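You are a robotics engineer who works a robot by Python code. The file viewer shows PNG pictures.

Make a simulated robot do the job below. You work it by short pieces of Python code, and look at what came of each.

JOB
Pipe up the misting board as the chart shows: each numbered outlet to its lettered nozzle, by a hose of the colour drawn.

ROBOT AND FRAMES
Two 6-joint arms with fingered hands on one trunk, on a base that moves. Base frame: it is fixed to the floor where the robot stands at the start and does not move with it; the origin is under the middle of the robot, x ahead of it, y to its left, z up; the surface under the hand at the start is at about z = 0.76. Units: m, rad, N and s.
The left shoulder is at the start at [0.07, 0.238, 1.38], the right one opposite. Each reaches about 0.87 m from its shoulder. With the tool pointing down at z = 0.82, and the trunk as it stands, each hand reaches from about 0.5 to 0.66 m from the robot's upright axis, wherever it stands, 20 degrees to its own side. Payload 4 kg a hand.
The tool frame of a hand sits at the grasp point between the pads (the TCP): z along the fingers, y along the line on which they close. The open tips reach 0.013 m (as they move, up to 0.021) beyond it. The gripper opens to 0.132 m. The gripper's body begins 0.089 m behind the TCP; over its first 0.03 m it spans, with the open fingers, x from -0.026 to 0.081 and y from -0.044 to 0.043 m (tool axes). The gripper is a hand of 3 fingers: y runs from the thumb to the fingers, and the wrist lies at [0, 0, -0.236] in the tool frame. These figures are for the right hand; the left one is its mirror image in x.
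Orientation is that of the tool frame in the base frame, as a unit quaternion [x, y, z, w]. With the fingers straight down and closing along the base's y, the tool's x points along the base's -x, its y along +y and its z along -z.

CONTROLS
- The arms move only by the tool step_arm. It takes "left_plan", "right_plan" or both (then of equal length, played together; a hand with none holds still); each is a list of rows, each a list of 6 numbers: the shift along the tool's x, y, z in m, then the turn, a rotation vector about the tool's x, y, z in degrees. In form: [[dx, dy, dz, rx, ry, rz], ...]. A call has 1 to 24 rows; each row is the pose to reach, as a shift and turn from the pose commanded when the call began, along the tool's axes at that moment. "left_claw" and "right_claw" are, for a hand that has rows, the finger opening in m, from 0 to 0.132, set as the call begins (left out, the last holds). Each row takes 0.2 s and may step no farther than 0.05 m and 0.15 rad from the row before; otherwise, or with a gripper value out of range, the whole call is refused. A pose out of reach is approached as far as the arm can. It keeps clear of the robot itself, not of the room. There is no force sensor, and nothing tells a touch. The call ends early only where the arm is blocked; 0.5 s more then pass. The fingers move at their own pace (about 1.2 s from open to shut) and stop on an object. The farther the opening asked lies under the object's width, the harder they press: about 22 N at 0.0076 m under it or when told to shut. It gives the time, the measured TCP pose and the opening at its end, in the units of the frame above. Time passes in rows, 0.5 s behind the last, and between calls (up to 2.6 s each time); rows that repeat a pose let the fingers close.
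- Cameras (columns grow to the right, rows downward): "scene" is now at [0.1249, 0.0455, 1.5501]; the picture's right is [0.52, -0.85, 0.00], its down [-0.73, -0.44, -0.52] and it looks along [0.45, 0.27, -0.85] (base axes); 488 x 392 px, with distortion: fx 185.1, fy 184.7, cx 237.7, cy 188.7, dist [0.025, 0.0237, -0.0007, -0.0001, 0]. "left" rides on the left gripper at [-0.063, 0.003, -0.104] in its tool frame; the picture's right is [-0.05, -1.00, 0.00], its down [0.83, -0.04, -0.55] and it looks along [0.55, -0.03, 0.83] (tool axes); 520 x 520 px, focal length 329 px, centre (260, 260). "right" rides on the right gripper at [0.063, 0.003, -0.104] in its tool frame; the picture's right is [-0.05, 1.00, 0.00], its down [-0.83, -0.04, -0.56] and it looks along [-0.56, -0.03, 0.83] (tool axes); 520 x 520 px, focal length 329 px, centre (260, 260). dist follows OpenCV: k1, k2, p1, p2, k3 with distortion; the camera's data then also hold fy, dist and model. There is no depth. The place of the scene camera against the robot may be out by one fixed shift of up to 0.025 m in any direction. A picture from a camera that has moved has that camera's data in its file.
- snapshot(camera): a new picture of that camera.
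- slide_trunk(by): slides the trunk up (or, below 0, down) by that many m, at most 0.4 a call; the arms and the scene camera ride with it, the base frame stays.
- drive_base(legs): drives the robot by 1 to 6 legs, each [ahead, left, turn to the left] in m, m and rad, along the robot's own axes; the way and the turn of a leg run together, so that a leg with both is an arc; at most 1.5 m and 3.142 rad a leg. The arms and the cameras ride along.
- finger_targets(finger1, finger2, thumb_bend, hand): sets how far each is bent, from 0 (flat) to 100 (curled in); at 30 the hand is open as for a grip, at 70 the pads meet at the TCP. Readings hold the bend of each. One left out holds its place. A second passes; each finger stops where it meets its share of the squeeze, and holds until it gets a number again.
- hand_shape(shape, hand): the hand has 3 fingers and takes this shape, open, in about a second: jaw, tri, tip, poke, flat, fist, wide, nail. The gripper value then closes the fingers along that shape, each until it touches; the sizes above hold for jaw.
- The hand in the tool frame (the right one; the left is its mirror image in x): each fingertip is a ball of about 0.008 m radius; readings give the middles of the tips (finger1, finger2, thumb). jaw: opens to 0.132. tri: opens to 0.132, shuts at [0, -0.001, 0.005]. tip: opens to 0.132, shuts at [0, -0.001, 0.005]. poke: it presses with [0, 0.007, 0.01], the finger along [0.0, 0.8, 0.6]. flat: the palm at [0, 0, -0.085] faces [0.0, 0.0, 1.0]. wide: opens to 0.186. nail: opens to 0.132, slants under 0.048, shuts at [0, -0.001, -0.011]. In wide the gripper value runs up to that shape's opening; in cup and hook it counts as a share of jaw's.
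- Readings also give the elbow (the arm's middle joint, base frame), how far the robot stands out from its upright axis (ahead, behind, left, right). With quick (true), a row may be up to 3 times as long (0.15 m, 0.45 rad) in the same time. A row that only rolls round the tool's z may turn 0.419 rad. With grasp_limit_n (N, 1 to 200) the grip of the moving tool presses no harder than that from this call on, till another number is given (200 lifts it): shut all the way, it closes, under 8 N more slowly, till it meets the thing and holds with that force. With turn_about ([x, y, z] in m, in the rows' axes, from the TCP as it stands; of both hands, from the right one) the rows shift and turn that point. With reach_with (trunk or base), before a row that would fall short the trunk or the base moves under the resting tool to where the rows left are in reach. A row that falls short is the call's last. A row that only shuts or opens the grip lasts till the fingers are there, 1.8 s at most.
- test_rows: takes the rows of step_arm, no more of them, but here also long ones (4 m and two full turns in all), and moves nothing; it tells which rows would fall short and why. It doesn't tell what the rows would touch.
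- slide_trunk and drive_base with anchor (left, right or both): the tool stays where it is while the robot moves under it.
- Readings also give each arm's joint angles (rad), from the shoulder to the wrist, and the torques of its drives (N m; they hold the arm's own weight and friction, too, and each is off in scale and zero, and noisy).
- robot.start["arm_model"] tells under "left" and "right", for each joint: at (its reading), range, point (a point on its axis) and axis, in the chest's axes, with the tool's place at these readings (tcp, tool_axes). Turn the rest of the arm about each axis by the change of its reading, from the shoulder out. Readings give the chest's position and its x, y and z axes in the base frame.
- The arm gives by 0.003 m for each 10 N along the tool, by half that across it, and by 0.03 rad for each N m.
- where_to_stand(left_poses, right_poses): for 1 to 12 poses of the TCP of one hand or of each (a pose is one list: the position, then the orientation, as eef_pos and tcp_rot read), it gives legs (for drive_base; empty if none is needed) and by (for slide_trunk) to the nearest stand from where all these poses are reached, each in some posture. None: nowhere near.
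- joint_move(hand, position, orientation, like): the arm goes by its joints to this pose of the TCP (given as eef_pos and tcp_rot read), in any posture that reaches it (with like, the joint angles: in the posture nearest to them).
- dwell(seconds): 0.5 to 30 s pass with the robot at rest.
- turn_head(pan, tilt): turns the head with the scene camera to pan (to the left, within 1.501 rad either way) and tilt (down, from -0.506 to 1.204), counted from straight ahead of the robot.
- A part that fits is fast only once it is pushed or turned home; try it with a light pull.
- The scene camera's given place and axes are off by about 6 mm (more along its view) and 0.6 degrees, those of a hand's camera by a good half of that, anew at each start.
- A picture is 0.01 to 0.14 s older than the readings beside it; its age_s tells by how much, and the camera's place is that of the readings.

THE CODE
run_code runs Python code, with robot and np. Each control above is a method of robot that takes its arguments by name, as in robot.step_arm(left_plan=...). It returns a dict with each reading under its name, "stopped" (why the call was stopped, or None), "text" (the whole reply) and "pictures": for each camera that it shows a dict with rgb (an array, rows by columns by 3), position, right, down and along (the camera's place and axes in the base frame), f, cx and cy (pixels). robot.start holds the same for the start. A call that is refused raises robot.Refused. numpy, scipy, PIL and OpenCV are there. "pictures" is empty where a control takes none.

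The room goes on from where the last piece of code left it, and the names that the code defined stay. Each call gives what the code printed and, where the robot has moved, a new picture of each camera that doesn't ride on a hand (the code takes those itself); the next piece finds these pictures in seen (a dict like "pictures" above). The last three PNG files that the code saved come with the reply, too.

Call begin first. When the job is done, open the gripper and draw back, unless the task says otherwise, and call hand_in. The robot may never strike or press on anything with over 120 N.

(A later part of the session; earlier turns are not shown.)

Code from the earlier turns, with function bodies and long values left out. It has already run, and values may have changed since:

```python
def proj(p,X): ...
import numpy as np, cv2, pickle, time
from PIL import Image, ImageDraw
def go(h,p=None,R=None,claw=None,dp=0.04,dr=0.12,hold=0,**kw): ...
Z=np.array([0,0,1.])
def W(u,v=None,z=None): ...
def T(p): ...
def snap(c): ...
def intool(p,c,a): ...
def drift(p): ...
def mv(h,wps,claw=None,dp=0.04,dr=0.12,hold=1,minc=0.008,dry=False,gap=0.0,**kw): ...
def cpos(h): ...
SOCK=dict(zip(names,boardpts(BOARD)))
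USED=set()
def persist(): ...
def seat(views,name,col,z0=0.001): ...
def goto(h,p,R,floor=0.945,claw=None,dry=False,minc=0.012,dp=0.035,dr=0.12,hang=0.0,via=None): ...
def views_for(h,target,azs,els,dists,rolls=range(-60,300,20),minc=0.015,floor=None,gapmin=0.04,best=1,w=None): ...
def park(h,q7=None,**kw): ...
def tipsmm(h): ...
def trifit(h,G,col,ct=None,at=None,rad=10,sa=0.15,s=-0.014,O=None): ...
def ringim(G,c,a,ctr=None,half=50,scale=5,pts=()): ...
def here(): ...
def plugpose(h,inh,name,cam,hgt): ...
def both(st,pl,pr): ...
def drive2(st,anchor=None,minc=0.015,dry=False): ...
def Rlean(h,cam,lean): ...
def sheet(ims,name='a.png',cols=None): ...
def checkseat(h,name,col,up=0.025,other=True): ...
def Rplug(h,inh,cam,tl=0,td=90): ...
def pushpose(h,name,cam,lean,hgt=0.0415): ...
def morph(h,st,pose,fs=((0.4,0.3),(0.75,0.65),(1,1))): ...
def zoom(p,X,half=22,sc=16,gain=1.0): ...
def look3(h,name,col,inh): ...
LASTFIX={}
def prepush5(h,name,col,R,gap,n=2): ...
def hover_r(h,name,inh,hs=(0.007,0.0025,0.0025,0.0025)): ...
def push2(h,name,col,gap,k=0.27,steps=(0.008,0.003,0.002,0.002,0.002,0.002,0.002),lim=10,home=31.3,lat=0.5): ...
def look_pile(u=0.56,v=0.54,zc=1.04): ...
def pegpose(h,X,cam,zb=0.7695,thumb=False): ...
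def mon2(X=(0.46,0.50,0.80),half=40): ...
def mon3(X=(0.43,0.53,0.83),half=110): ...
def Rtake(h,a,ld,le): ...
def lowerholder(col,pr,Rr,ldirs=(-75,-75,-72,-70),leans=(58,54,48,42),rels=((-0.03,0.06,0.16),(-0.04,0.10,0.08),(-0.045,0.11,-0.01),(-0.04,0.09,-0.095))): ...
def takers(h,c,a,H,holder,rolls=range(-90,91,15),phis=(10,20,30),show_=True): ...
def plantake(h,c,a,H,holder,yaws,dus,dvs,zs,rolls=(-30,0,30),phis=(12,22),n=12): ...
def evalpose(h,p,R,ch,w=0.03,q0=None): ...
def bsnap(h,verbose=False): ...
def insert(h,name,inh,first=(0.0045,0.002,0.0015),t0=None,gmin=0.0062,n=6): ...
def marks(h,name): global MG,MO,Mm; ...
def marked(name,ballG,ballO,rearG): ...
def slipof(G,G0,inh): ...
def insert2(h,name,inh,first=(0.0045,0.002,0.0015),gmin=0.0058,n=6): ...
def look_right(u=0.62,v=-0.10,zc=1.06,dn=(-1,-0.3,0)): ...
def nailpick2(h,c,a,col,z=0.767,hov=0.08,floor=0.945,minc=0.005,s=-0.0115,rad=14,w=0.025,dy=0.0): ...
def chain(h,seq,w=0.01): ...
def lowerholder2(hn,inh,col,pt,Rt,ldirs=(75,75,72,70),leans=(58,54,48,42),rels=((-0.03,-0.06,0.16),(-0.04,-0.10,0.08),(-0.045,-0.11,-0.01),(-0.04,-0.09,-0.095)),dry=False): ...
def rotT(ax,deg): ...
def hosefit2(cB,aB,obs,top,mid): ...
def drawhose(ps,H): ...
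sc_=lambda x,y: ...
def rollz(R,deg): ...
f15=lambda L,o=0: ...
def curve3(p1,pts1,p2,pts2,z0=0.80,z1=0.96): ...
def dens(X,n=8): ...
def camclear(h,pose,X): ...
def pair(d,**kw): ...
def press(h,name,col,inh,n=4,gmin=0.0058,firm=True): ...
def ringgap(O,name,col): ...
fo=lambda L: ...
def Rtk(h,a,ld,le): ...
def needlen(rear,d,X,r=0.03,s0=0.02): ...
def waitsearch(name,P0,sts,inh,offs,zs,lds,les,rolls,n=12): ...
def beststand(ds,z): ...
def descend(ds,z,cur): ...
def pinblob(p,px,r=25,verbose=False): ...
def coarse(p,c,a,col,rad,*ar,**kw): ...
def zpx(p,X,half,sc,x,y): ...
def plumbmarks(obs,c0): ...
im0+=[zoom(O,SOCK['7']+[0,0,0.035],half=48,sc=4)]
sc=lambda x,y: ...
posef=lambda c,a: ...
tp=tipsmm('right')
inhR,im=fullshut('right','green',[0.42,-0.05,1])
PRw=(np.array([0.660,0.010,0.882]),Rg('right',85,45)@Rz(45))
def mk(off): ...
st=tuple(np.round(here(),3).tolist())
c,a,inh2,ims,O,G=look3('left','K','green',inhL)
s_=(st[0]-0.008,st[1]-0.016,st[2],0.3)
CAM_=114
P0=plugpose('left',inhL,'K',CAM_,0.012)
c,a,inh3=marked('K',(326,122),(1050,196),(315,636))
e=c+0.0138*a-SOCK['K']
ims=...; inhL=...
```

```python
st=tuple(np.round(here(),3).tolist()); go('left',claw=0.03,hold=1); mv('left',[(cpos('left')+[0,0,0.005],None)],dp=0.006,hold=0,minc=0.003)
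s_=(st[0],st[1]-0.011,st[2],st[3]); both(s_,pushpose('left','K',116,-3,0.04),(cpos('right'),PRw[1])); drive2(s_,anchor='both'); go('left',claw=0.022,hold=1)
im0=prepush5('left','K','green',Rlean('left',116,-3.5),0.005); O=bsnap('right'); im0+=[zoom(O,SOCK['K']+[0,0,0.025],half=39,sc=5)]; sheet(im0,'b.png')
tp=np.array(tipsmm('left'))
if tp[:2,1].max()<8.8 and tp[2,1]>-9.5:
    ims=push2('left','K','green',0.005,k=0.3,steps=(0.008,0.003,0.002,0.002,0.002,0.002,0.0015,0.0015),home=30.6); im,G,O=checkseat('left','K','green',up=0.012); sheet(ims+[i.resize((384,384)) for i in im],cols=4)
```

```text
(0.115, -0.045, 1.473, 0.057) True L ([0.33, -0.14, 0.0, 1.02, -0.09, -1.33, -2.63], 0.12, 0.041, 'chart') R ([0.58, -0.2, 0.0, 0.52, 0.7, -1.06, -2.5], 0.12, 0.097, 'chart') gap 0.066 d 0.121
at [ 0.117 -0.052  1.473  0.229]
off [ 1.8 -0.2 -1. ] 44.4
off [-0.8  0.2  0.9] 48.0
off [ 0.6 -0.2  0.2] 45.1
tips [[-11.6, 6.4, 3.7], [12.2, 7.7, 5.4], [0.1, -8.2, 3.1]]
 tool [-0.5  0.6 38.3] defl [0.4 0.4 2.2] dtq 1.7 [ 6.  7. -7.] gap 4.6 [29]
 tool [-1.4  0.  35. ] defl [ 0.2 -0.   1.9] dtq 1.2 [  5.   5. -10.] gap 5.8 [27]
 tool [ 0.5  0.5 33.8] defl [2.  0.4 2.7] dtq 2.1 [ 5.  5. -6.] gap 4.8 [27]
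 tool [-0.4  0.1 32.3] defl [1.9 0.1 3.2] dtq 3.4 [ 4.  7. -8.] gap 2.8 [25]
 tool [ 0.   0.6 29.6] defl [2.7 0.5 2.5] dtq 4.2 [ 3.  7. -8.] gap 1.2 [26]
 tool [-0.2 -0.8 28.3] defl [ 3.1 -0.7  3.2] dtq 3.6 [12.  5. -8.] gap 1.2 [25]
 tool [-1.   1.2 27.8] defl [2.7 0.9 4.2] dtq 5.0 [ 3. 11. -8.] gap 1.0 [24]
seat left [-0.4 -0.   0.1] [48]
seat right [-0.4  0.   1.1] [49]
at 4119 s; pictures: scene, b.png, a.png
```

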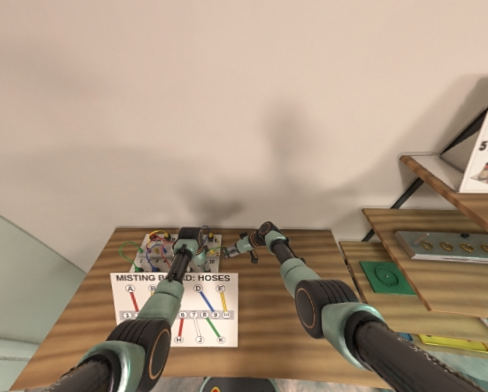

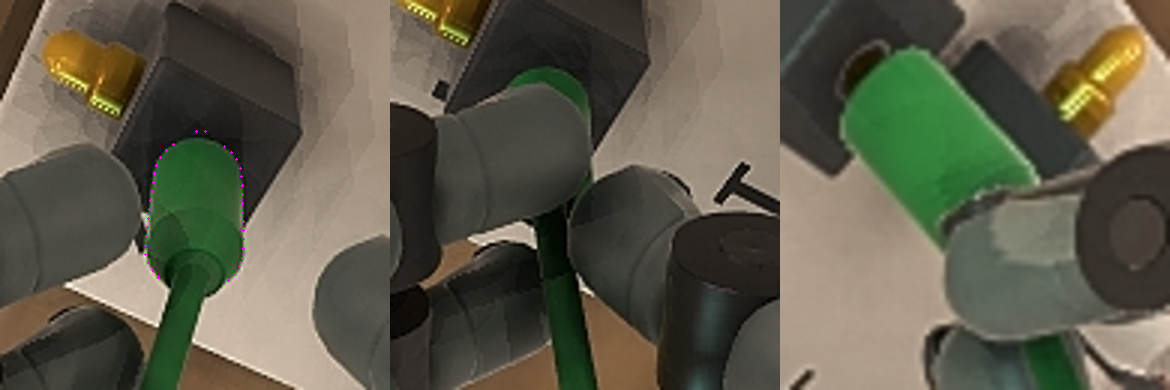

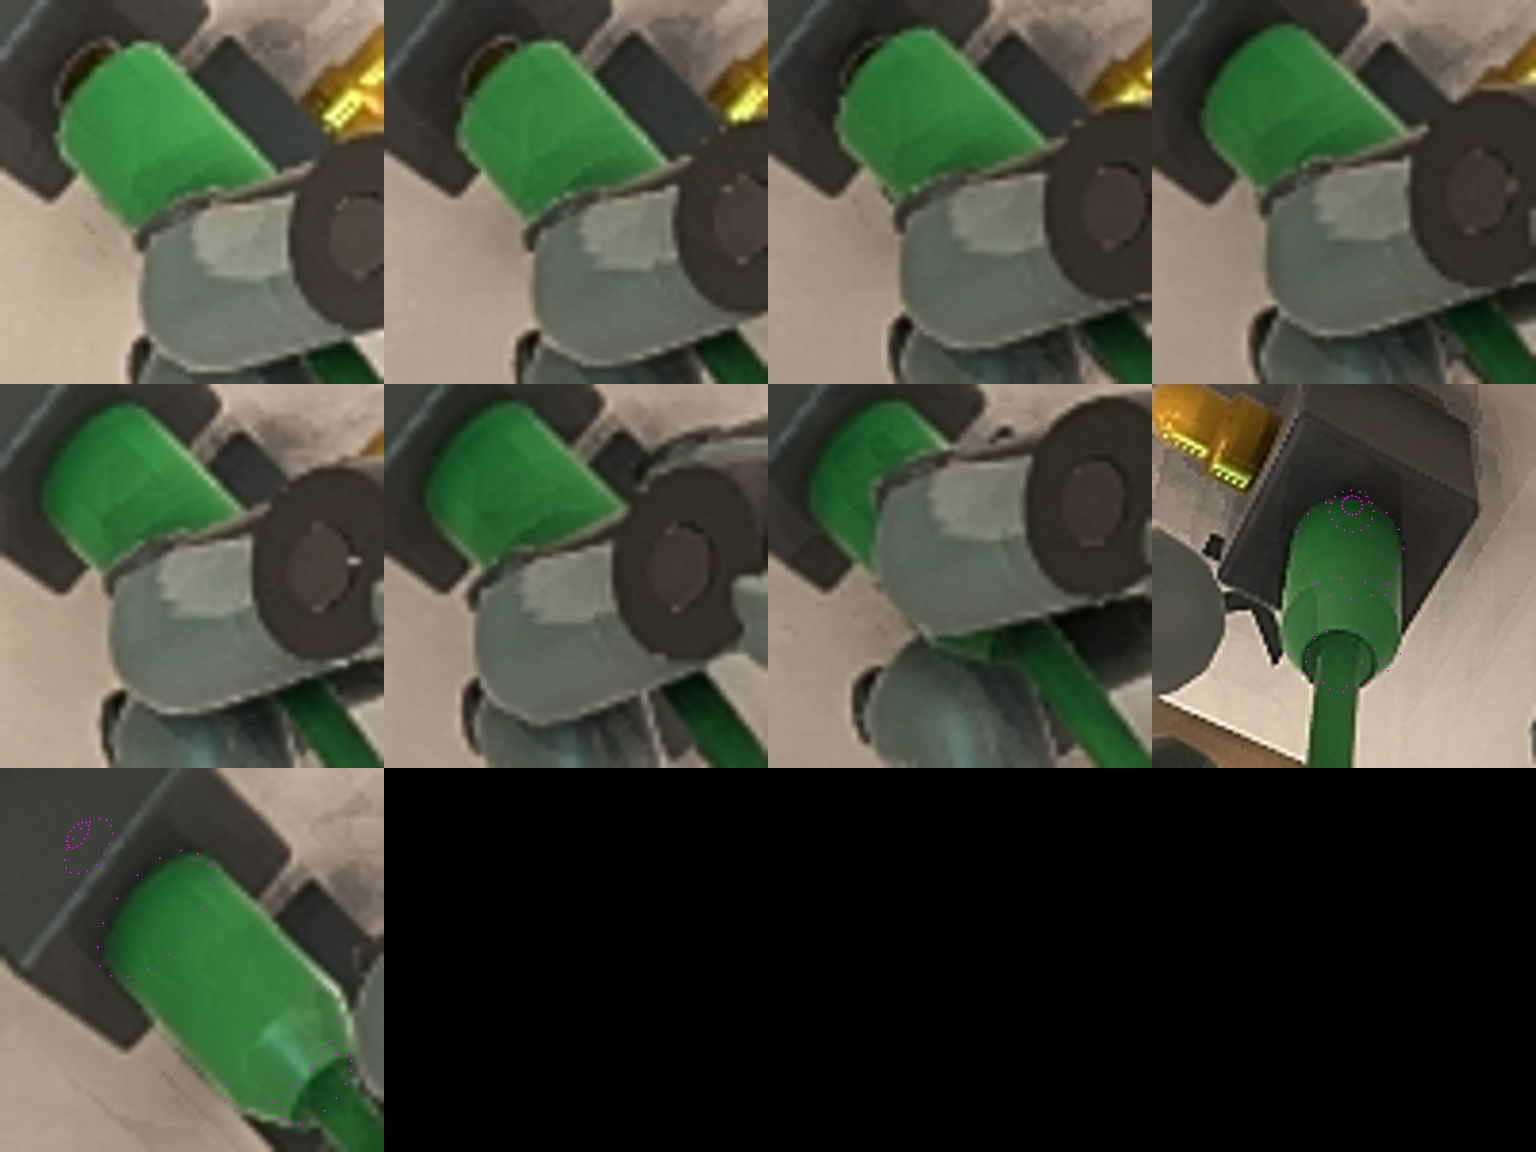

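```python
im0=prepush5('left','K','green',Rlean('left',116,-3.5),0.0008)
ims=push2('left','K','green',0.0008,k=0.3,steps=(0.008,0.003,0.002,0.0015),home=28.5,lim=6.5); im,G,O=checkseat('left','K','green',up=0.012); print(G['holes'],O['holes']); sheet(ims+[i.resize((384,384)) for i in im]+[Image.fromarray(G['rgb']).resize((384,384))],cols=4)
```

```text
off [0.9 0.2 0.5] 44.6
off [-0.4 -0.5 -0.7] 42.8
tips [[-11.7, 6.3, 3.5], [12.1, 7.1, 4.3], [-0.5, -6.6, 2.8]]
 tool [ 0.  -0.5 33.8] defl [ 0.9 -0.7  1. ] dtq 0.3 [ 5.  6. -7.] gap 1.2 [32]
 tool [ 0.3 -0.4 31.7] defl [ 2.1 -1.   1.9] dtq 1.9 [ 6.  5. -7.] gap 1.0 [30]
 tool [-0.4 -0.2 31.4] defl [ 2.2 -1.1  3.5] dtq 4.2 [ 6.  8. -7.] gap 1.3 [29]
 tool [-0.5 -0.3 31.2] defl [ 2.3 -1.4  4.9] dtq 4.1 [ 6.  8. -7.] gap 1.2 [28]
seat left [-0.9 -0.   1.4] [48]
seat right [-0.5  0.   2.9] [48]
['8'] []
at 4131 s; pictures: scene, a.png
```

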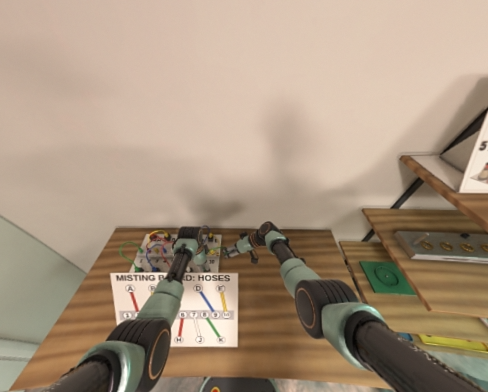

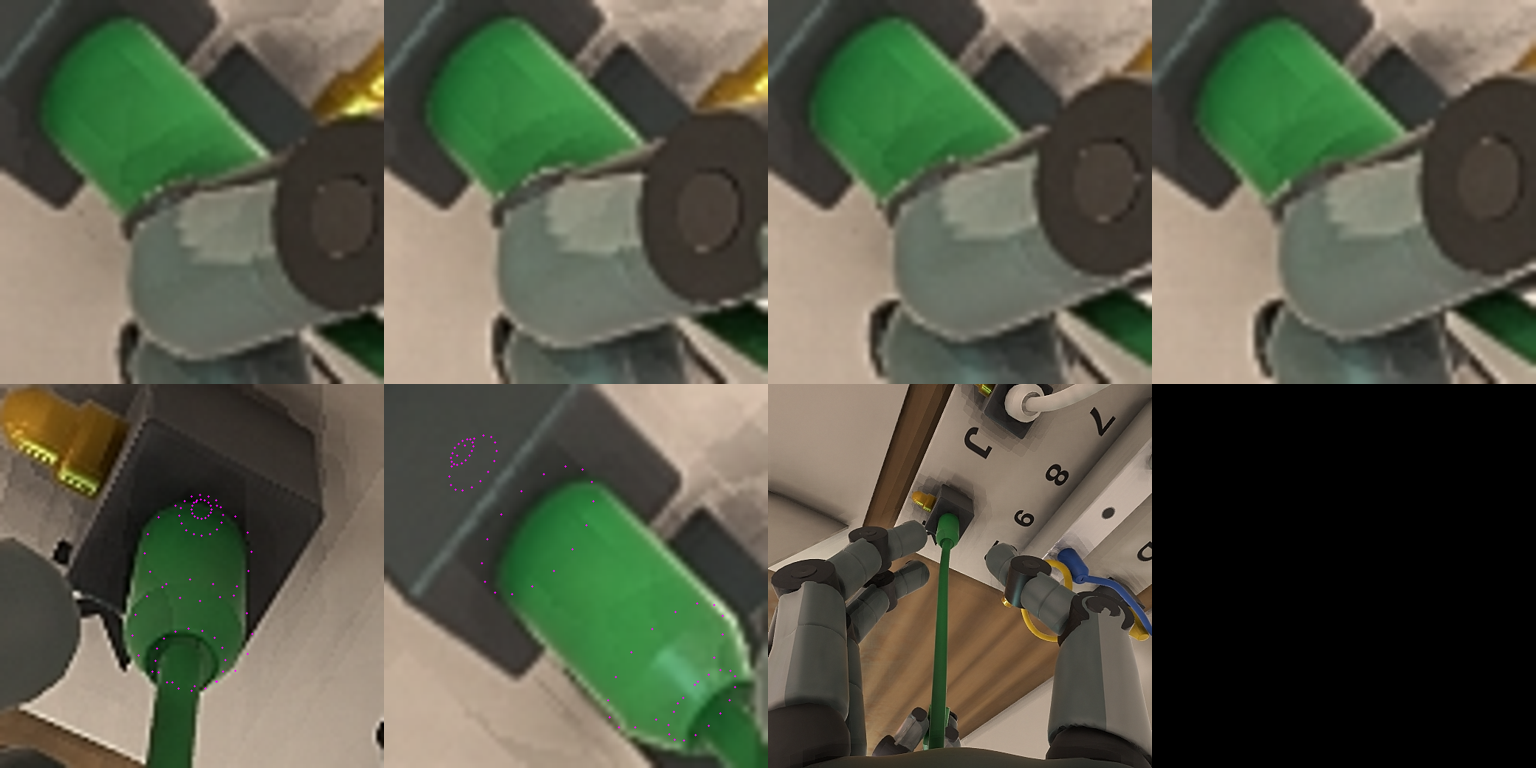

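```python
import cv2
def relfix(Oref,Onew,X,half=16):
    m0=proj(Oref,W(X))[0]; m1=proj(Onew,W(X))[0]; k=4
    def cut(p,m,h): 
        M=np.array([[1/k,0,m[0]-h],[0,1/k,m[1]-h]]); return cv2.warpAffine(cv2.cvtColor(p['rgb'],cv2.COLOR_RGB2GRAY),M,(2*h*k,2*h*k),flags=cv2.INTER_CUBIC|cv2.WARP_INVERSE_MAP)
    t=cut(Oref,m0,half); s=cut(Onew,m1,half+8); r=cv2.matchTemplate(s,t,cv2.TM_CCOEFF_NORMED); j=np.unravel_index(r.argmax(),r.shape); d=np.array([j[1],j[0]])/k-8
    o=dict(Onew); o['cx']=Onew['cx']+d[0]; o['cy']=Onew['cy']+d[1]; return o,d,r.max()
for X in (SOCK['K']+[0,-0.015,-0.022],SOCK['K']+[-0.018,-0.005,-0.016]):
    o2,d,q=relfix(MO,O,X,half=13); cs,n=seat([o2],'K','green',0.001); print(d,round(q,3),((cs-SOCK['K'])*1000).round(1),n)
sheet([ringim(o2,SOCK['K'],-Z,half=45,scale=8),ringim(MO,SOCK['K'],-Z,half=45,scale=8)])
```

```text
[3.75 1.75] 0.997 [ 0.3 -0.  -0. ] [49]
[2.75 2.75] 0.969 [-0.4 -0.   0.1] [49]
at 4131 s; pictures: a.png
```

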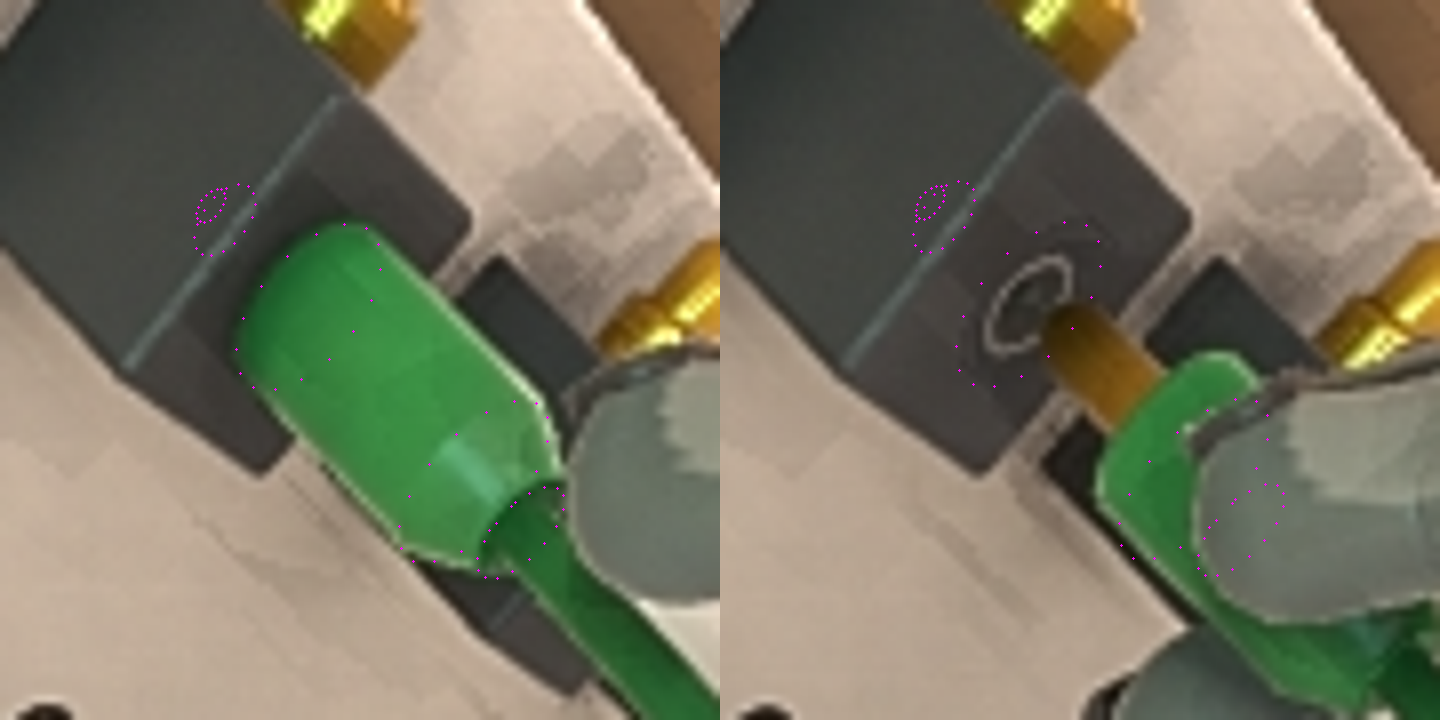

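```python
USED.add('K'); persist()
go('left',claw=0.044,hold=0); p=cpos('left'); mv('left',[(p+[0.0,0.012,0.03],Rlean('left',116,-8)),(p+[0.008,0.030,0.10],Rlean('left',116,-14)),(p+[0.025,0.08,0.18],Rlean('left',116,-18))],dp=0.012,hold=0,minc=0.003)
GR=snap('right'); c_,a_,info=trifit('right',GR,'green',*inhR,rad=0); print(info,tipsmm('right')); inhR=intool(GR,c_,a_)
park('left'); CAM_=-90
Pm=(np.array([0.672,0.075,0.922]),Rplug('right',inhR,-100,8,-90)); P9=plugpose('right',inhR,'8',CAM_,0.055); P9=(P9[0]+[-0.016,-0.018,0],P9[1]); print(P9[0])
chain('right',[((0.15,0.0,1.485,20),Pm),((0.18,0.06,1.485,38),P9),((0.18,0.06,1.485,38),plugpose('right',inhR,'8',CAM_,-0.01))])
morph('right',(0.15,0.0,1.485,20),Pm)
GR=snap('right'); c_,a_,info=trifit('right',GR,'green',*inhR,rad=0); print(info,tipsmm('right')); inhR=intool(GR,c_,a_)
sheet([Image.fromarray(GR['rgb']).resize((780,780)),zoom(snap('scene'),SOCK['K']+[0.03,0,0.06],half=39,sc=10)])
```

```text
{'n': [47], 'med': 0.26, 'score': 34.7, 's': -0.0152, 'ct': array([ 4.9,  0.5, 19. ]), 'at': array([ 0.324, -0.143,  0.935])} [[12.3, 10.7, 4.8], [-11.7, 9.8, 6.3], [0.0, -12.2, 4.8]]
[0.6918 0.1462 0.8933]
[ 0.15   0.     1.485 20.   ] True [0.672 0.075 0.922] err 0.000 marg 0.22 chart 0.093 [ 0.28 -0.04  0.    1.2   0.46 -1.41 -2.67]
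[ 0.18   0.06   1.485 38.   ] True [0.692 0.146 0.893] err 0.000 marg 0.43 chart 0.064 [ 0.09  0.22  0.    1.37  0.58 -1.4  -2.57]
[ 0.18   0.06   1.485 38.   ] True [0.708 0.164 0.828] err 0.000 marg 0.28 chart 0.058 [ 0.25  0.16  0.    0.95  0.56 -1.19 -2.72]
drive turn (np.float64(0.053), ('left', 'chart'))
at [ 0.128 -0.028  1.476  8.079]
drive turn (np.float64(0.056), ('left', 'chart'))
at [ 0.137 -0.011  1.479 15.183]
drive turn (np.float64(0.061), ('left', 'chart'))
at [ 0.147  0.007  1.483 19.538]
{'n': [49], 'med': 0.37, 'score': 36.2, 's': -0.0149, 'ct': array([ 4.8,  0.3, 18.7]), 'at': array([ 0.324, -0.163,  0.932])} [[12.3, 10.7, 4.8], [-11.7, 9.8, 6.3], [0.0, -12.2, 4.8]]
at 4155 s; pictures: scene, a.png
```

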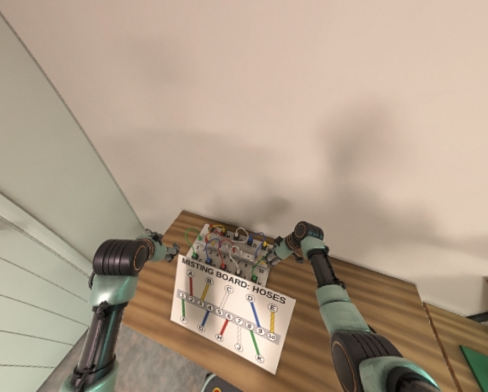

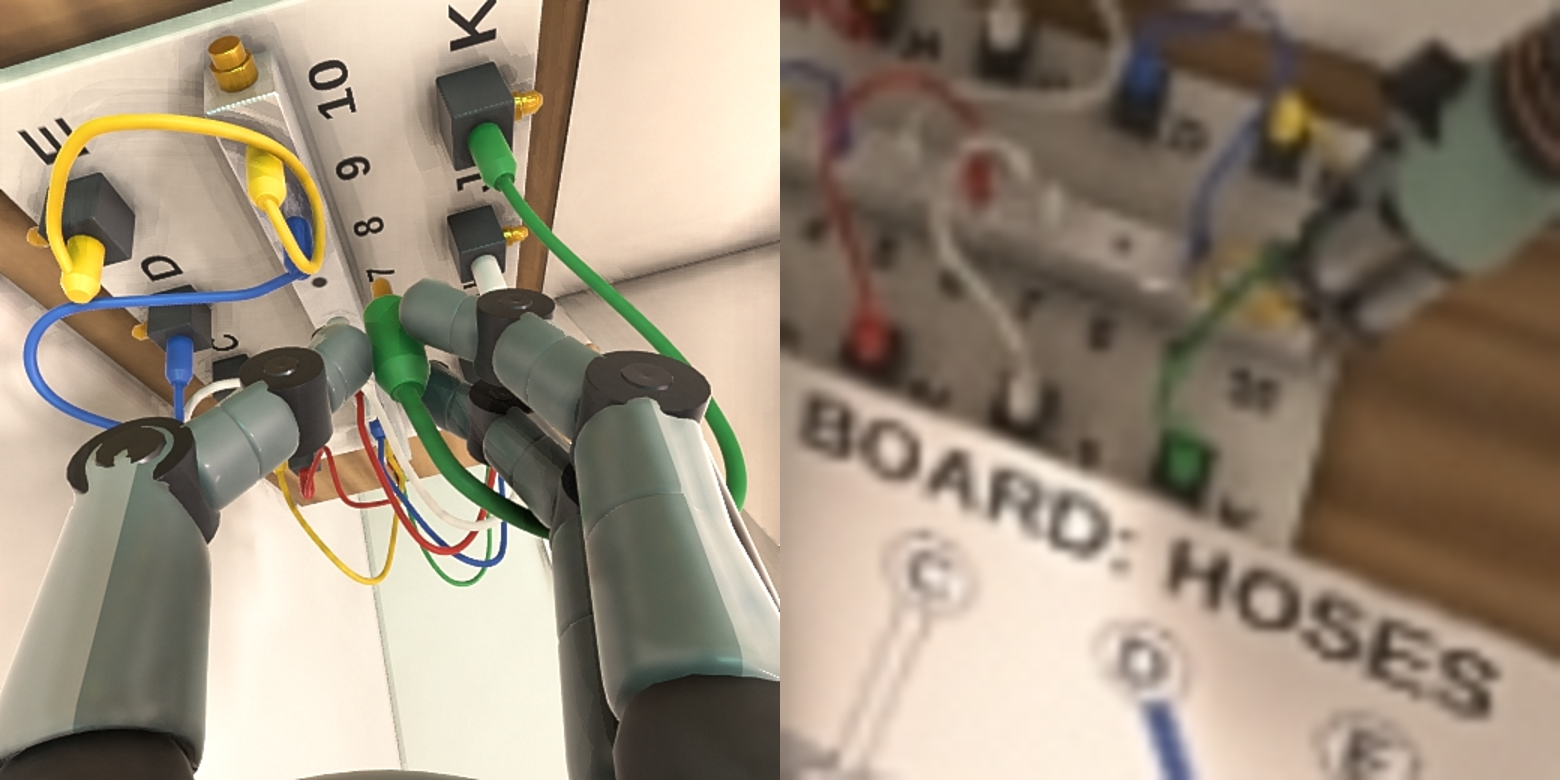

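```python
P9=plugpose('right',inhR,'8',CAM_,0.05); P9=(P9[0]+[-0.014,-0.014,0],P9[1])
morph('right',(0.18,0.06,1.485,38),P9)
GR=snap('right'); c_,a_,info=trifit('right',GR,'green',*inhR,rad=0); print(info,tipsmm('right')); inhR=intool(GR,c_,a_)
vs=views_for('left',SOCK['8']+[0,0,0.015],[110,118,126,134,142],[28,35,42],[0.34,0.38,0.42,0.46],floor=0.945,best=16,rolls=range(-180,180,20))
for v in vs: print({k:(round(float(v[k]),3)) for k in('az','el','d','roll','clear','gap')},v['p'])
sheet([Image.fromarray(GR['rgb']).resize((780,780)),zoom(snap('scene'),SOCK['8']+[-0.02,0,0.05],half=39,sc=10)])
```

```text
drive turn (np.float64(0.07), ('left', 'chart'))
at [ 0.161  0.028  1.484 27.445]
drive turn (np.float64(0.076), ('right', 'chart'))
at [ 0.17   0.045  1.483 33.06 ]
drive turn (np.float64(0.066), ('right', 'chart'))
at [ 0.178  0.064  1.482 37.987]
{'n': [47], 'med': 0.37, 'score': 33.7, 's': -0.0152, 'ct': array([ 4.6,  0.1, 19. ]), 'at': array([ 0.304, -0.167,  0.938])} [[12.3, 10.7, 4.8], [-11.7, 9.8, 6.3], [0.0, -12.2, 4.8]]
{'az': 110.0, 'el': 42.0, 'd': 0.38, 'roll': -40.0, 'clear': 0.017, 'gap': 0.166} [0.6465 0.3432 0.9931]
{'az': 110.0, 'el': 42.0, 'd': 0.42, 'roll': -40.0, 'clear': 0.036, 'gap': 0.203} [0.6364 0.3711 1.0198]
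{'az': 110.0, 'el': 28.0, 'd': 0.46, 'roll': -140.0, 'clear': 0.065, 'gap': 0.279} [0.6047 0.4469 0.9712]
{'az': 118.0, 'el': 28.0, 'd': 0.46, 'roll': -120.0, 'clear': 0.044, 'gap': 0.27} [0.5687 0.4308 0.9723]
{'az': 110.0, 'el': 35.0, 'd': 0.46, 'roll': -80.0, 'clear': 0.063, 'gap': 0.256} [0.6172 0.4262 1.0109]
{'az': 118.0, 'el': 35.0, 'd': 0.46, 'roll': -80.0, 'clear': 0.042, 'gap': 0.25} [0.5818 0.4115 1.0109]
{'az': 126.0, 'el': 35.0, 'd': 0.46, 'roll': -80.0, 'clear': 0.022, 'gap': 0.243} [0.5488 0.392  1.0109]
{'az': 110.0, 'el': 42.0, 'd': 0.46, 'roll': -80.0, 'clear': 0.069, 'gap': 0.241} [0.6259 0.4024 1.043 ]
{'az': 118.0, 'el': 42.0, 'd': 0.46, 'roll': -60.0, 'clear': 0.051, 'gap': 0.235} [0.5945 0.3877 1.0448]
{'az': 126.0, 'el': 42.0, 'd': 0.46, 'roll': -40.0, 'clear': 0.033, 'gap': 0.228} [0.5649 0.3685 1.0466]
{'az': 142.0, 'el': 42.0, 'd': 0.46, 'roll': 40.0, 'clear': 0.022, 'gap': 0.22} [0.5108 0.314  1.049 ]
at 4167 s; pictures: scene, a.png
```

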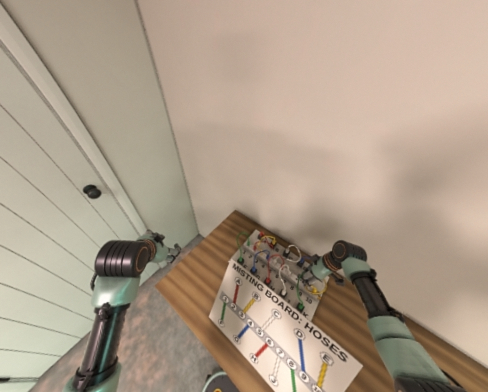

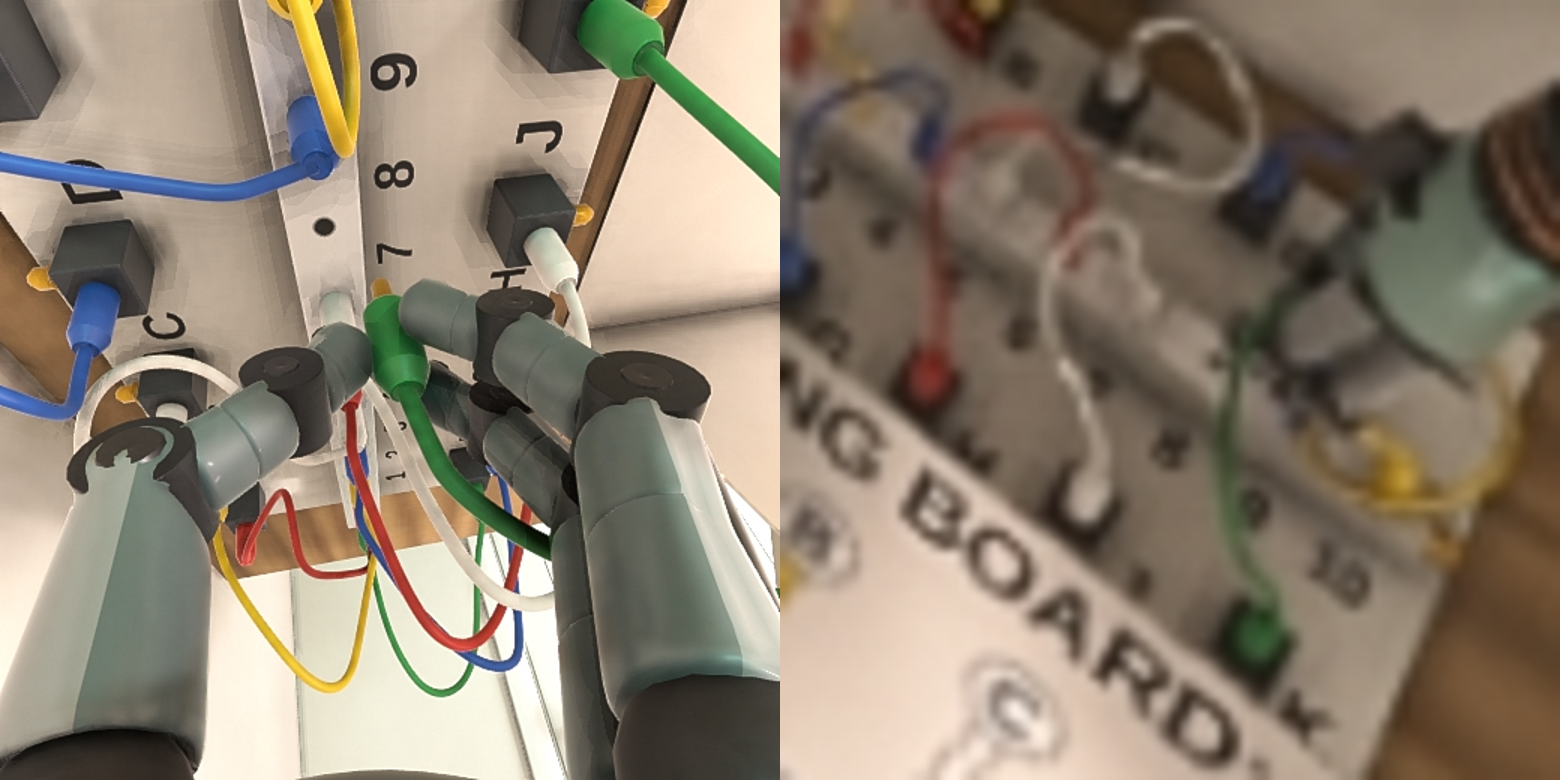

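```python
v=vs[5]; goto('left',v['p'],v['R'],claw=0.10,floor=0.945); go('left',hold=1)
LASTFIX.clear(); G=bsnap('right'); print(G['holes'],drift(G))
P9=plugpose('right',inhR,'8',CAM_,0.014); mv('right',[(P9[0]+[-0.003,-0.002,0.02],P9[1]),P9],dp=0.006,dr=0.04,hold=3,minc=0.003)
LASTFIX.clear(); c,a,inh2,ims,O,G=look3('right','8','green',inhR); print(G['holes'],O['holes']); sheet(ims+[Image.fromarray(G['rgb']),Image.fromarray(O['rgb'])],'b.png',cols=2); marks('right','8')
```

```text
['8'] [ 0.0011  0.0002 -0.0007]
tip [ 1.9 -1.2 15.4] tilt 1.0 [-0.009 -0.015 -1.   ] inh [ 4.7  0.3 18.6] [ 0.32 -0.16  0.93] t-cmd [ 2.2 -0.8  1. ] 46.5 1 0
['8'] []
at 4180 s; pictures: scene, b.png, a.png
```

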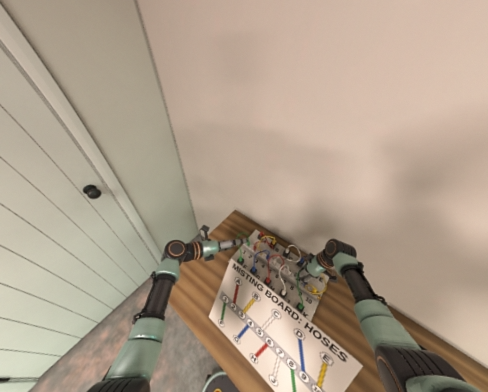

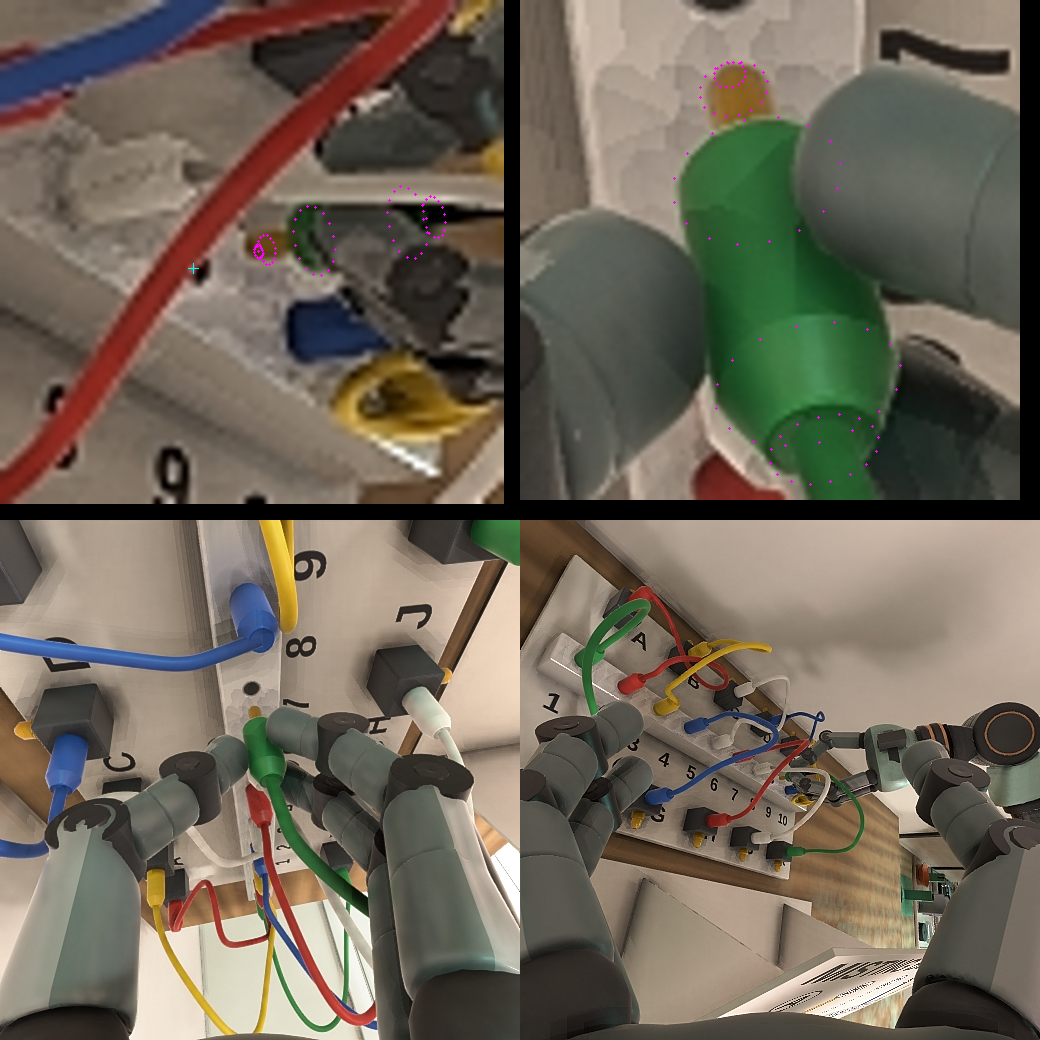

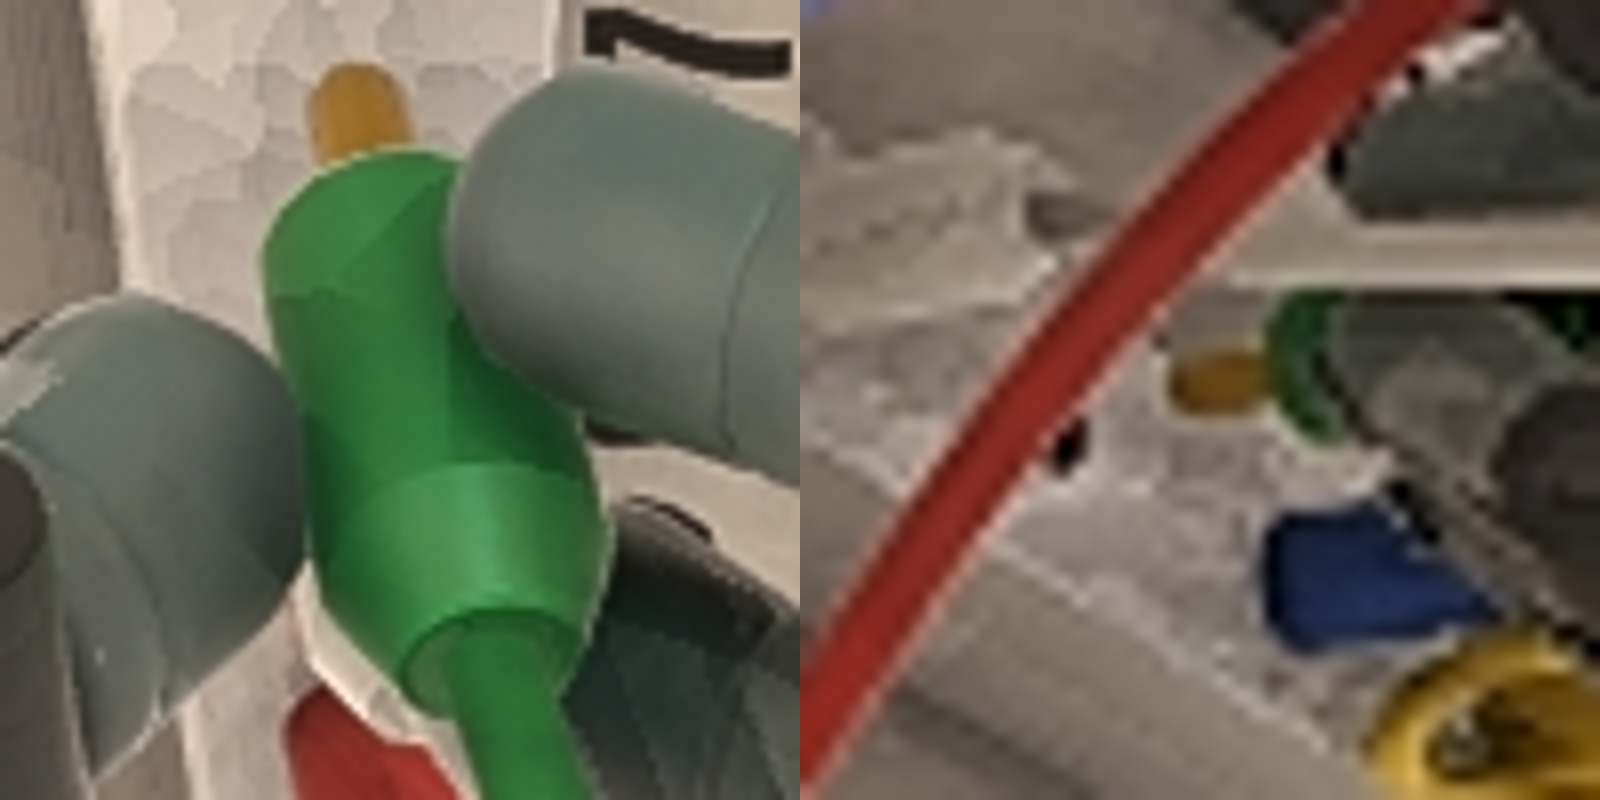

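```python
d=T(np.array(O['right']))*0.02+T(np.array(O['down']))*0.014; p=cpos('left')+d; print(d,mv('left',[(p,None)],dry=True))
mv('left',[(p,None)],dp=0.01,hold=3)
LASTFIX.clear(); c,a,inh2,ims,O,G=look3('right','8','green',inhR); print(G['holes'],O['holes']); sheet(ims+[Image.fromarray(O['rgb'])],'b.png',cols=3); marks('right','8')
```

```text
left err 0.0000 margin 0.19 clear 0.041 chart armgap 0.240 q [ 0.01 -0.06  0.    1.52  1.07 -1.12  1.18]
[-0.0106 -0.0168  0.0142] True
tip [ 1.5 -1.4 15.1] tilt 1.2 [-0.009 -0.019 -1.   ] inh [ 4.7  0.4 18.5] [ 0.32 -0.16  0.93] t-cmd [ 1.9 -0.9  0.7] 49.8 1 1
['8'] ['8']
at 4182 s; pictures: scene, b.png, a.png
```

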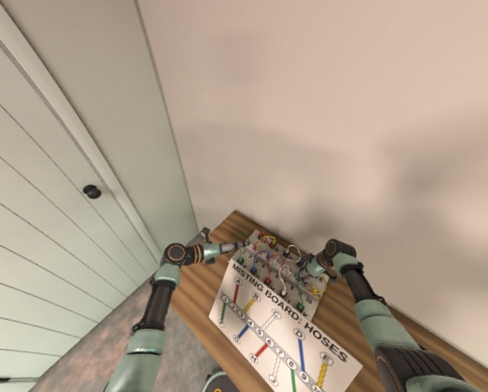

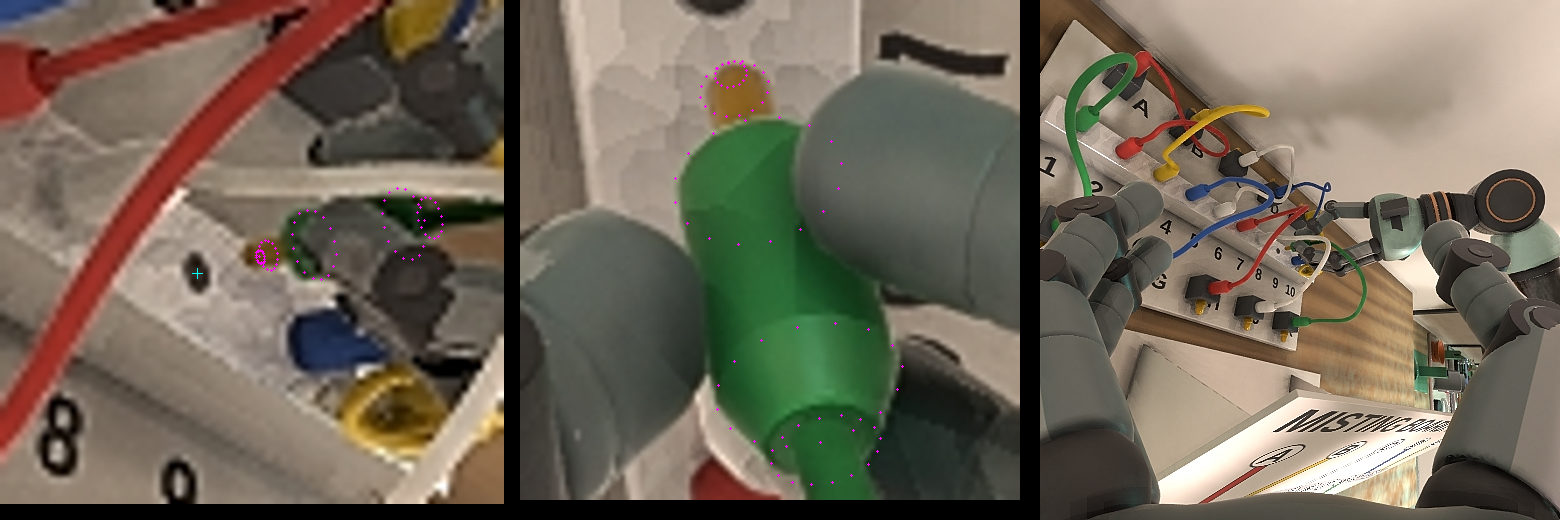

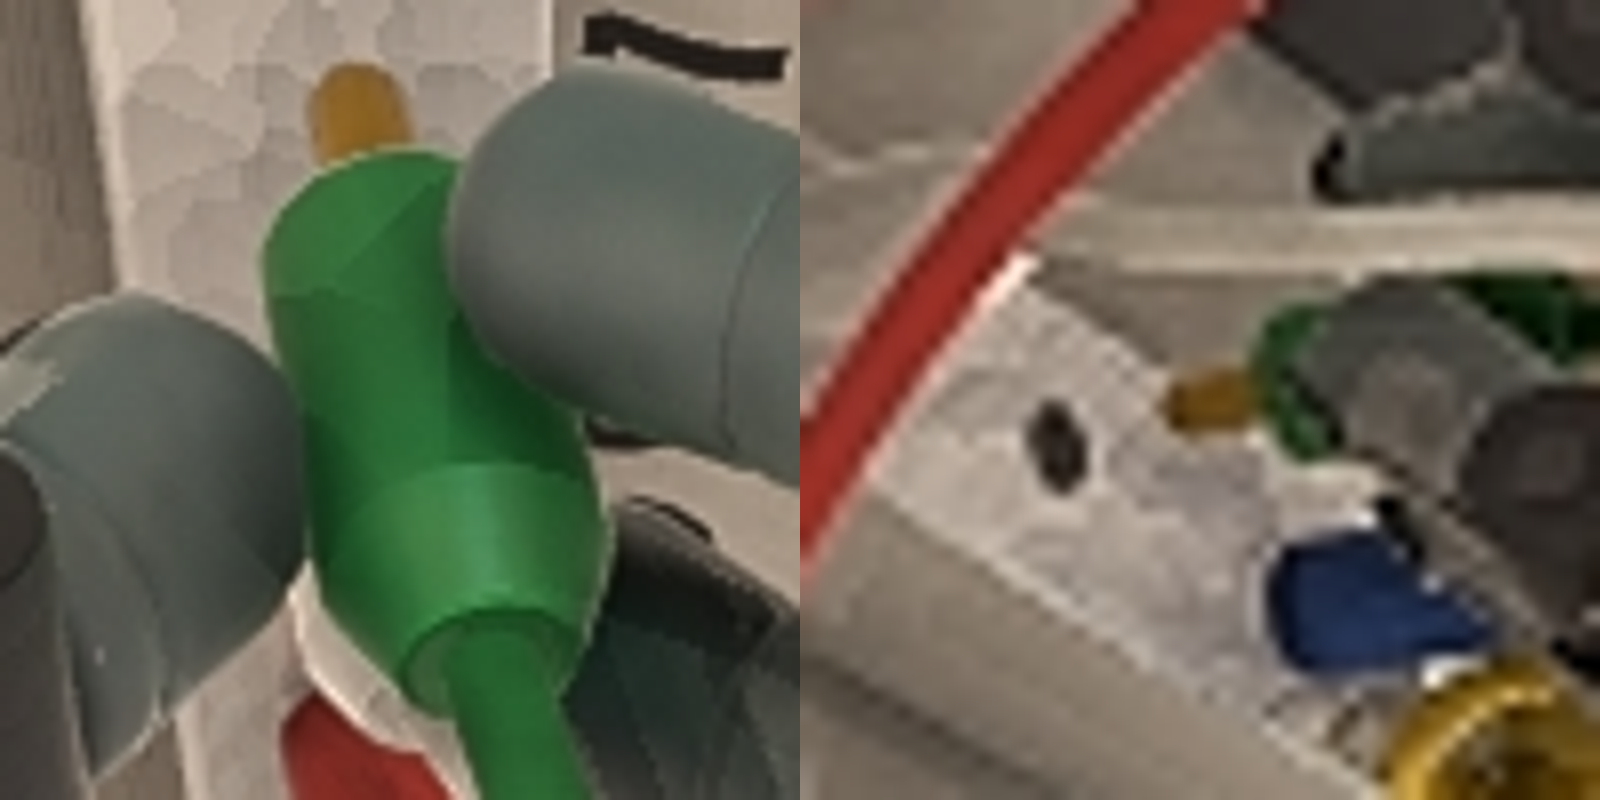

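```python
c,a,inhR=marked('8',(356,108),(1197,402),(494,668)); print(inh2)
c,a,ims=hover_r('right','8',inhR,hs=(0.007,0.005,0.005,0.005)); sheet(ims,'b.png'); marks('right','8'); print(MG['holes'],MO['holes'])
```

```text
res [array([-0.5,  0.3]), array([-0. ,  0.2])]
tip [ 1.3  0.2 12.8] (np.float64(1.7), np.float64(-101.0)) [ 3.8  0.2 21.3] [ 0.331 -0.164  0.929]
(array([0.0047, 0.0004, 0.0185]), array([ 0.3212, -0.1614,  0.9332]))
tip [-0.1  2.3  5.8] 0.3 ['8']
tip [-0.4  0.2  5.6] 0.2 ['8']
['8'] ['8']
at 4184 s; pictures: scene, b.png, a.png
```

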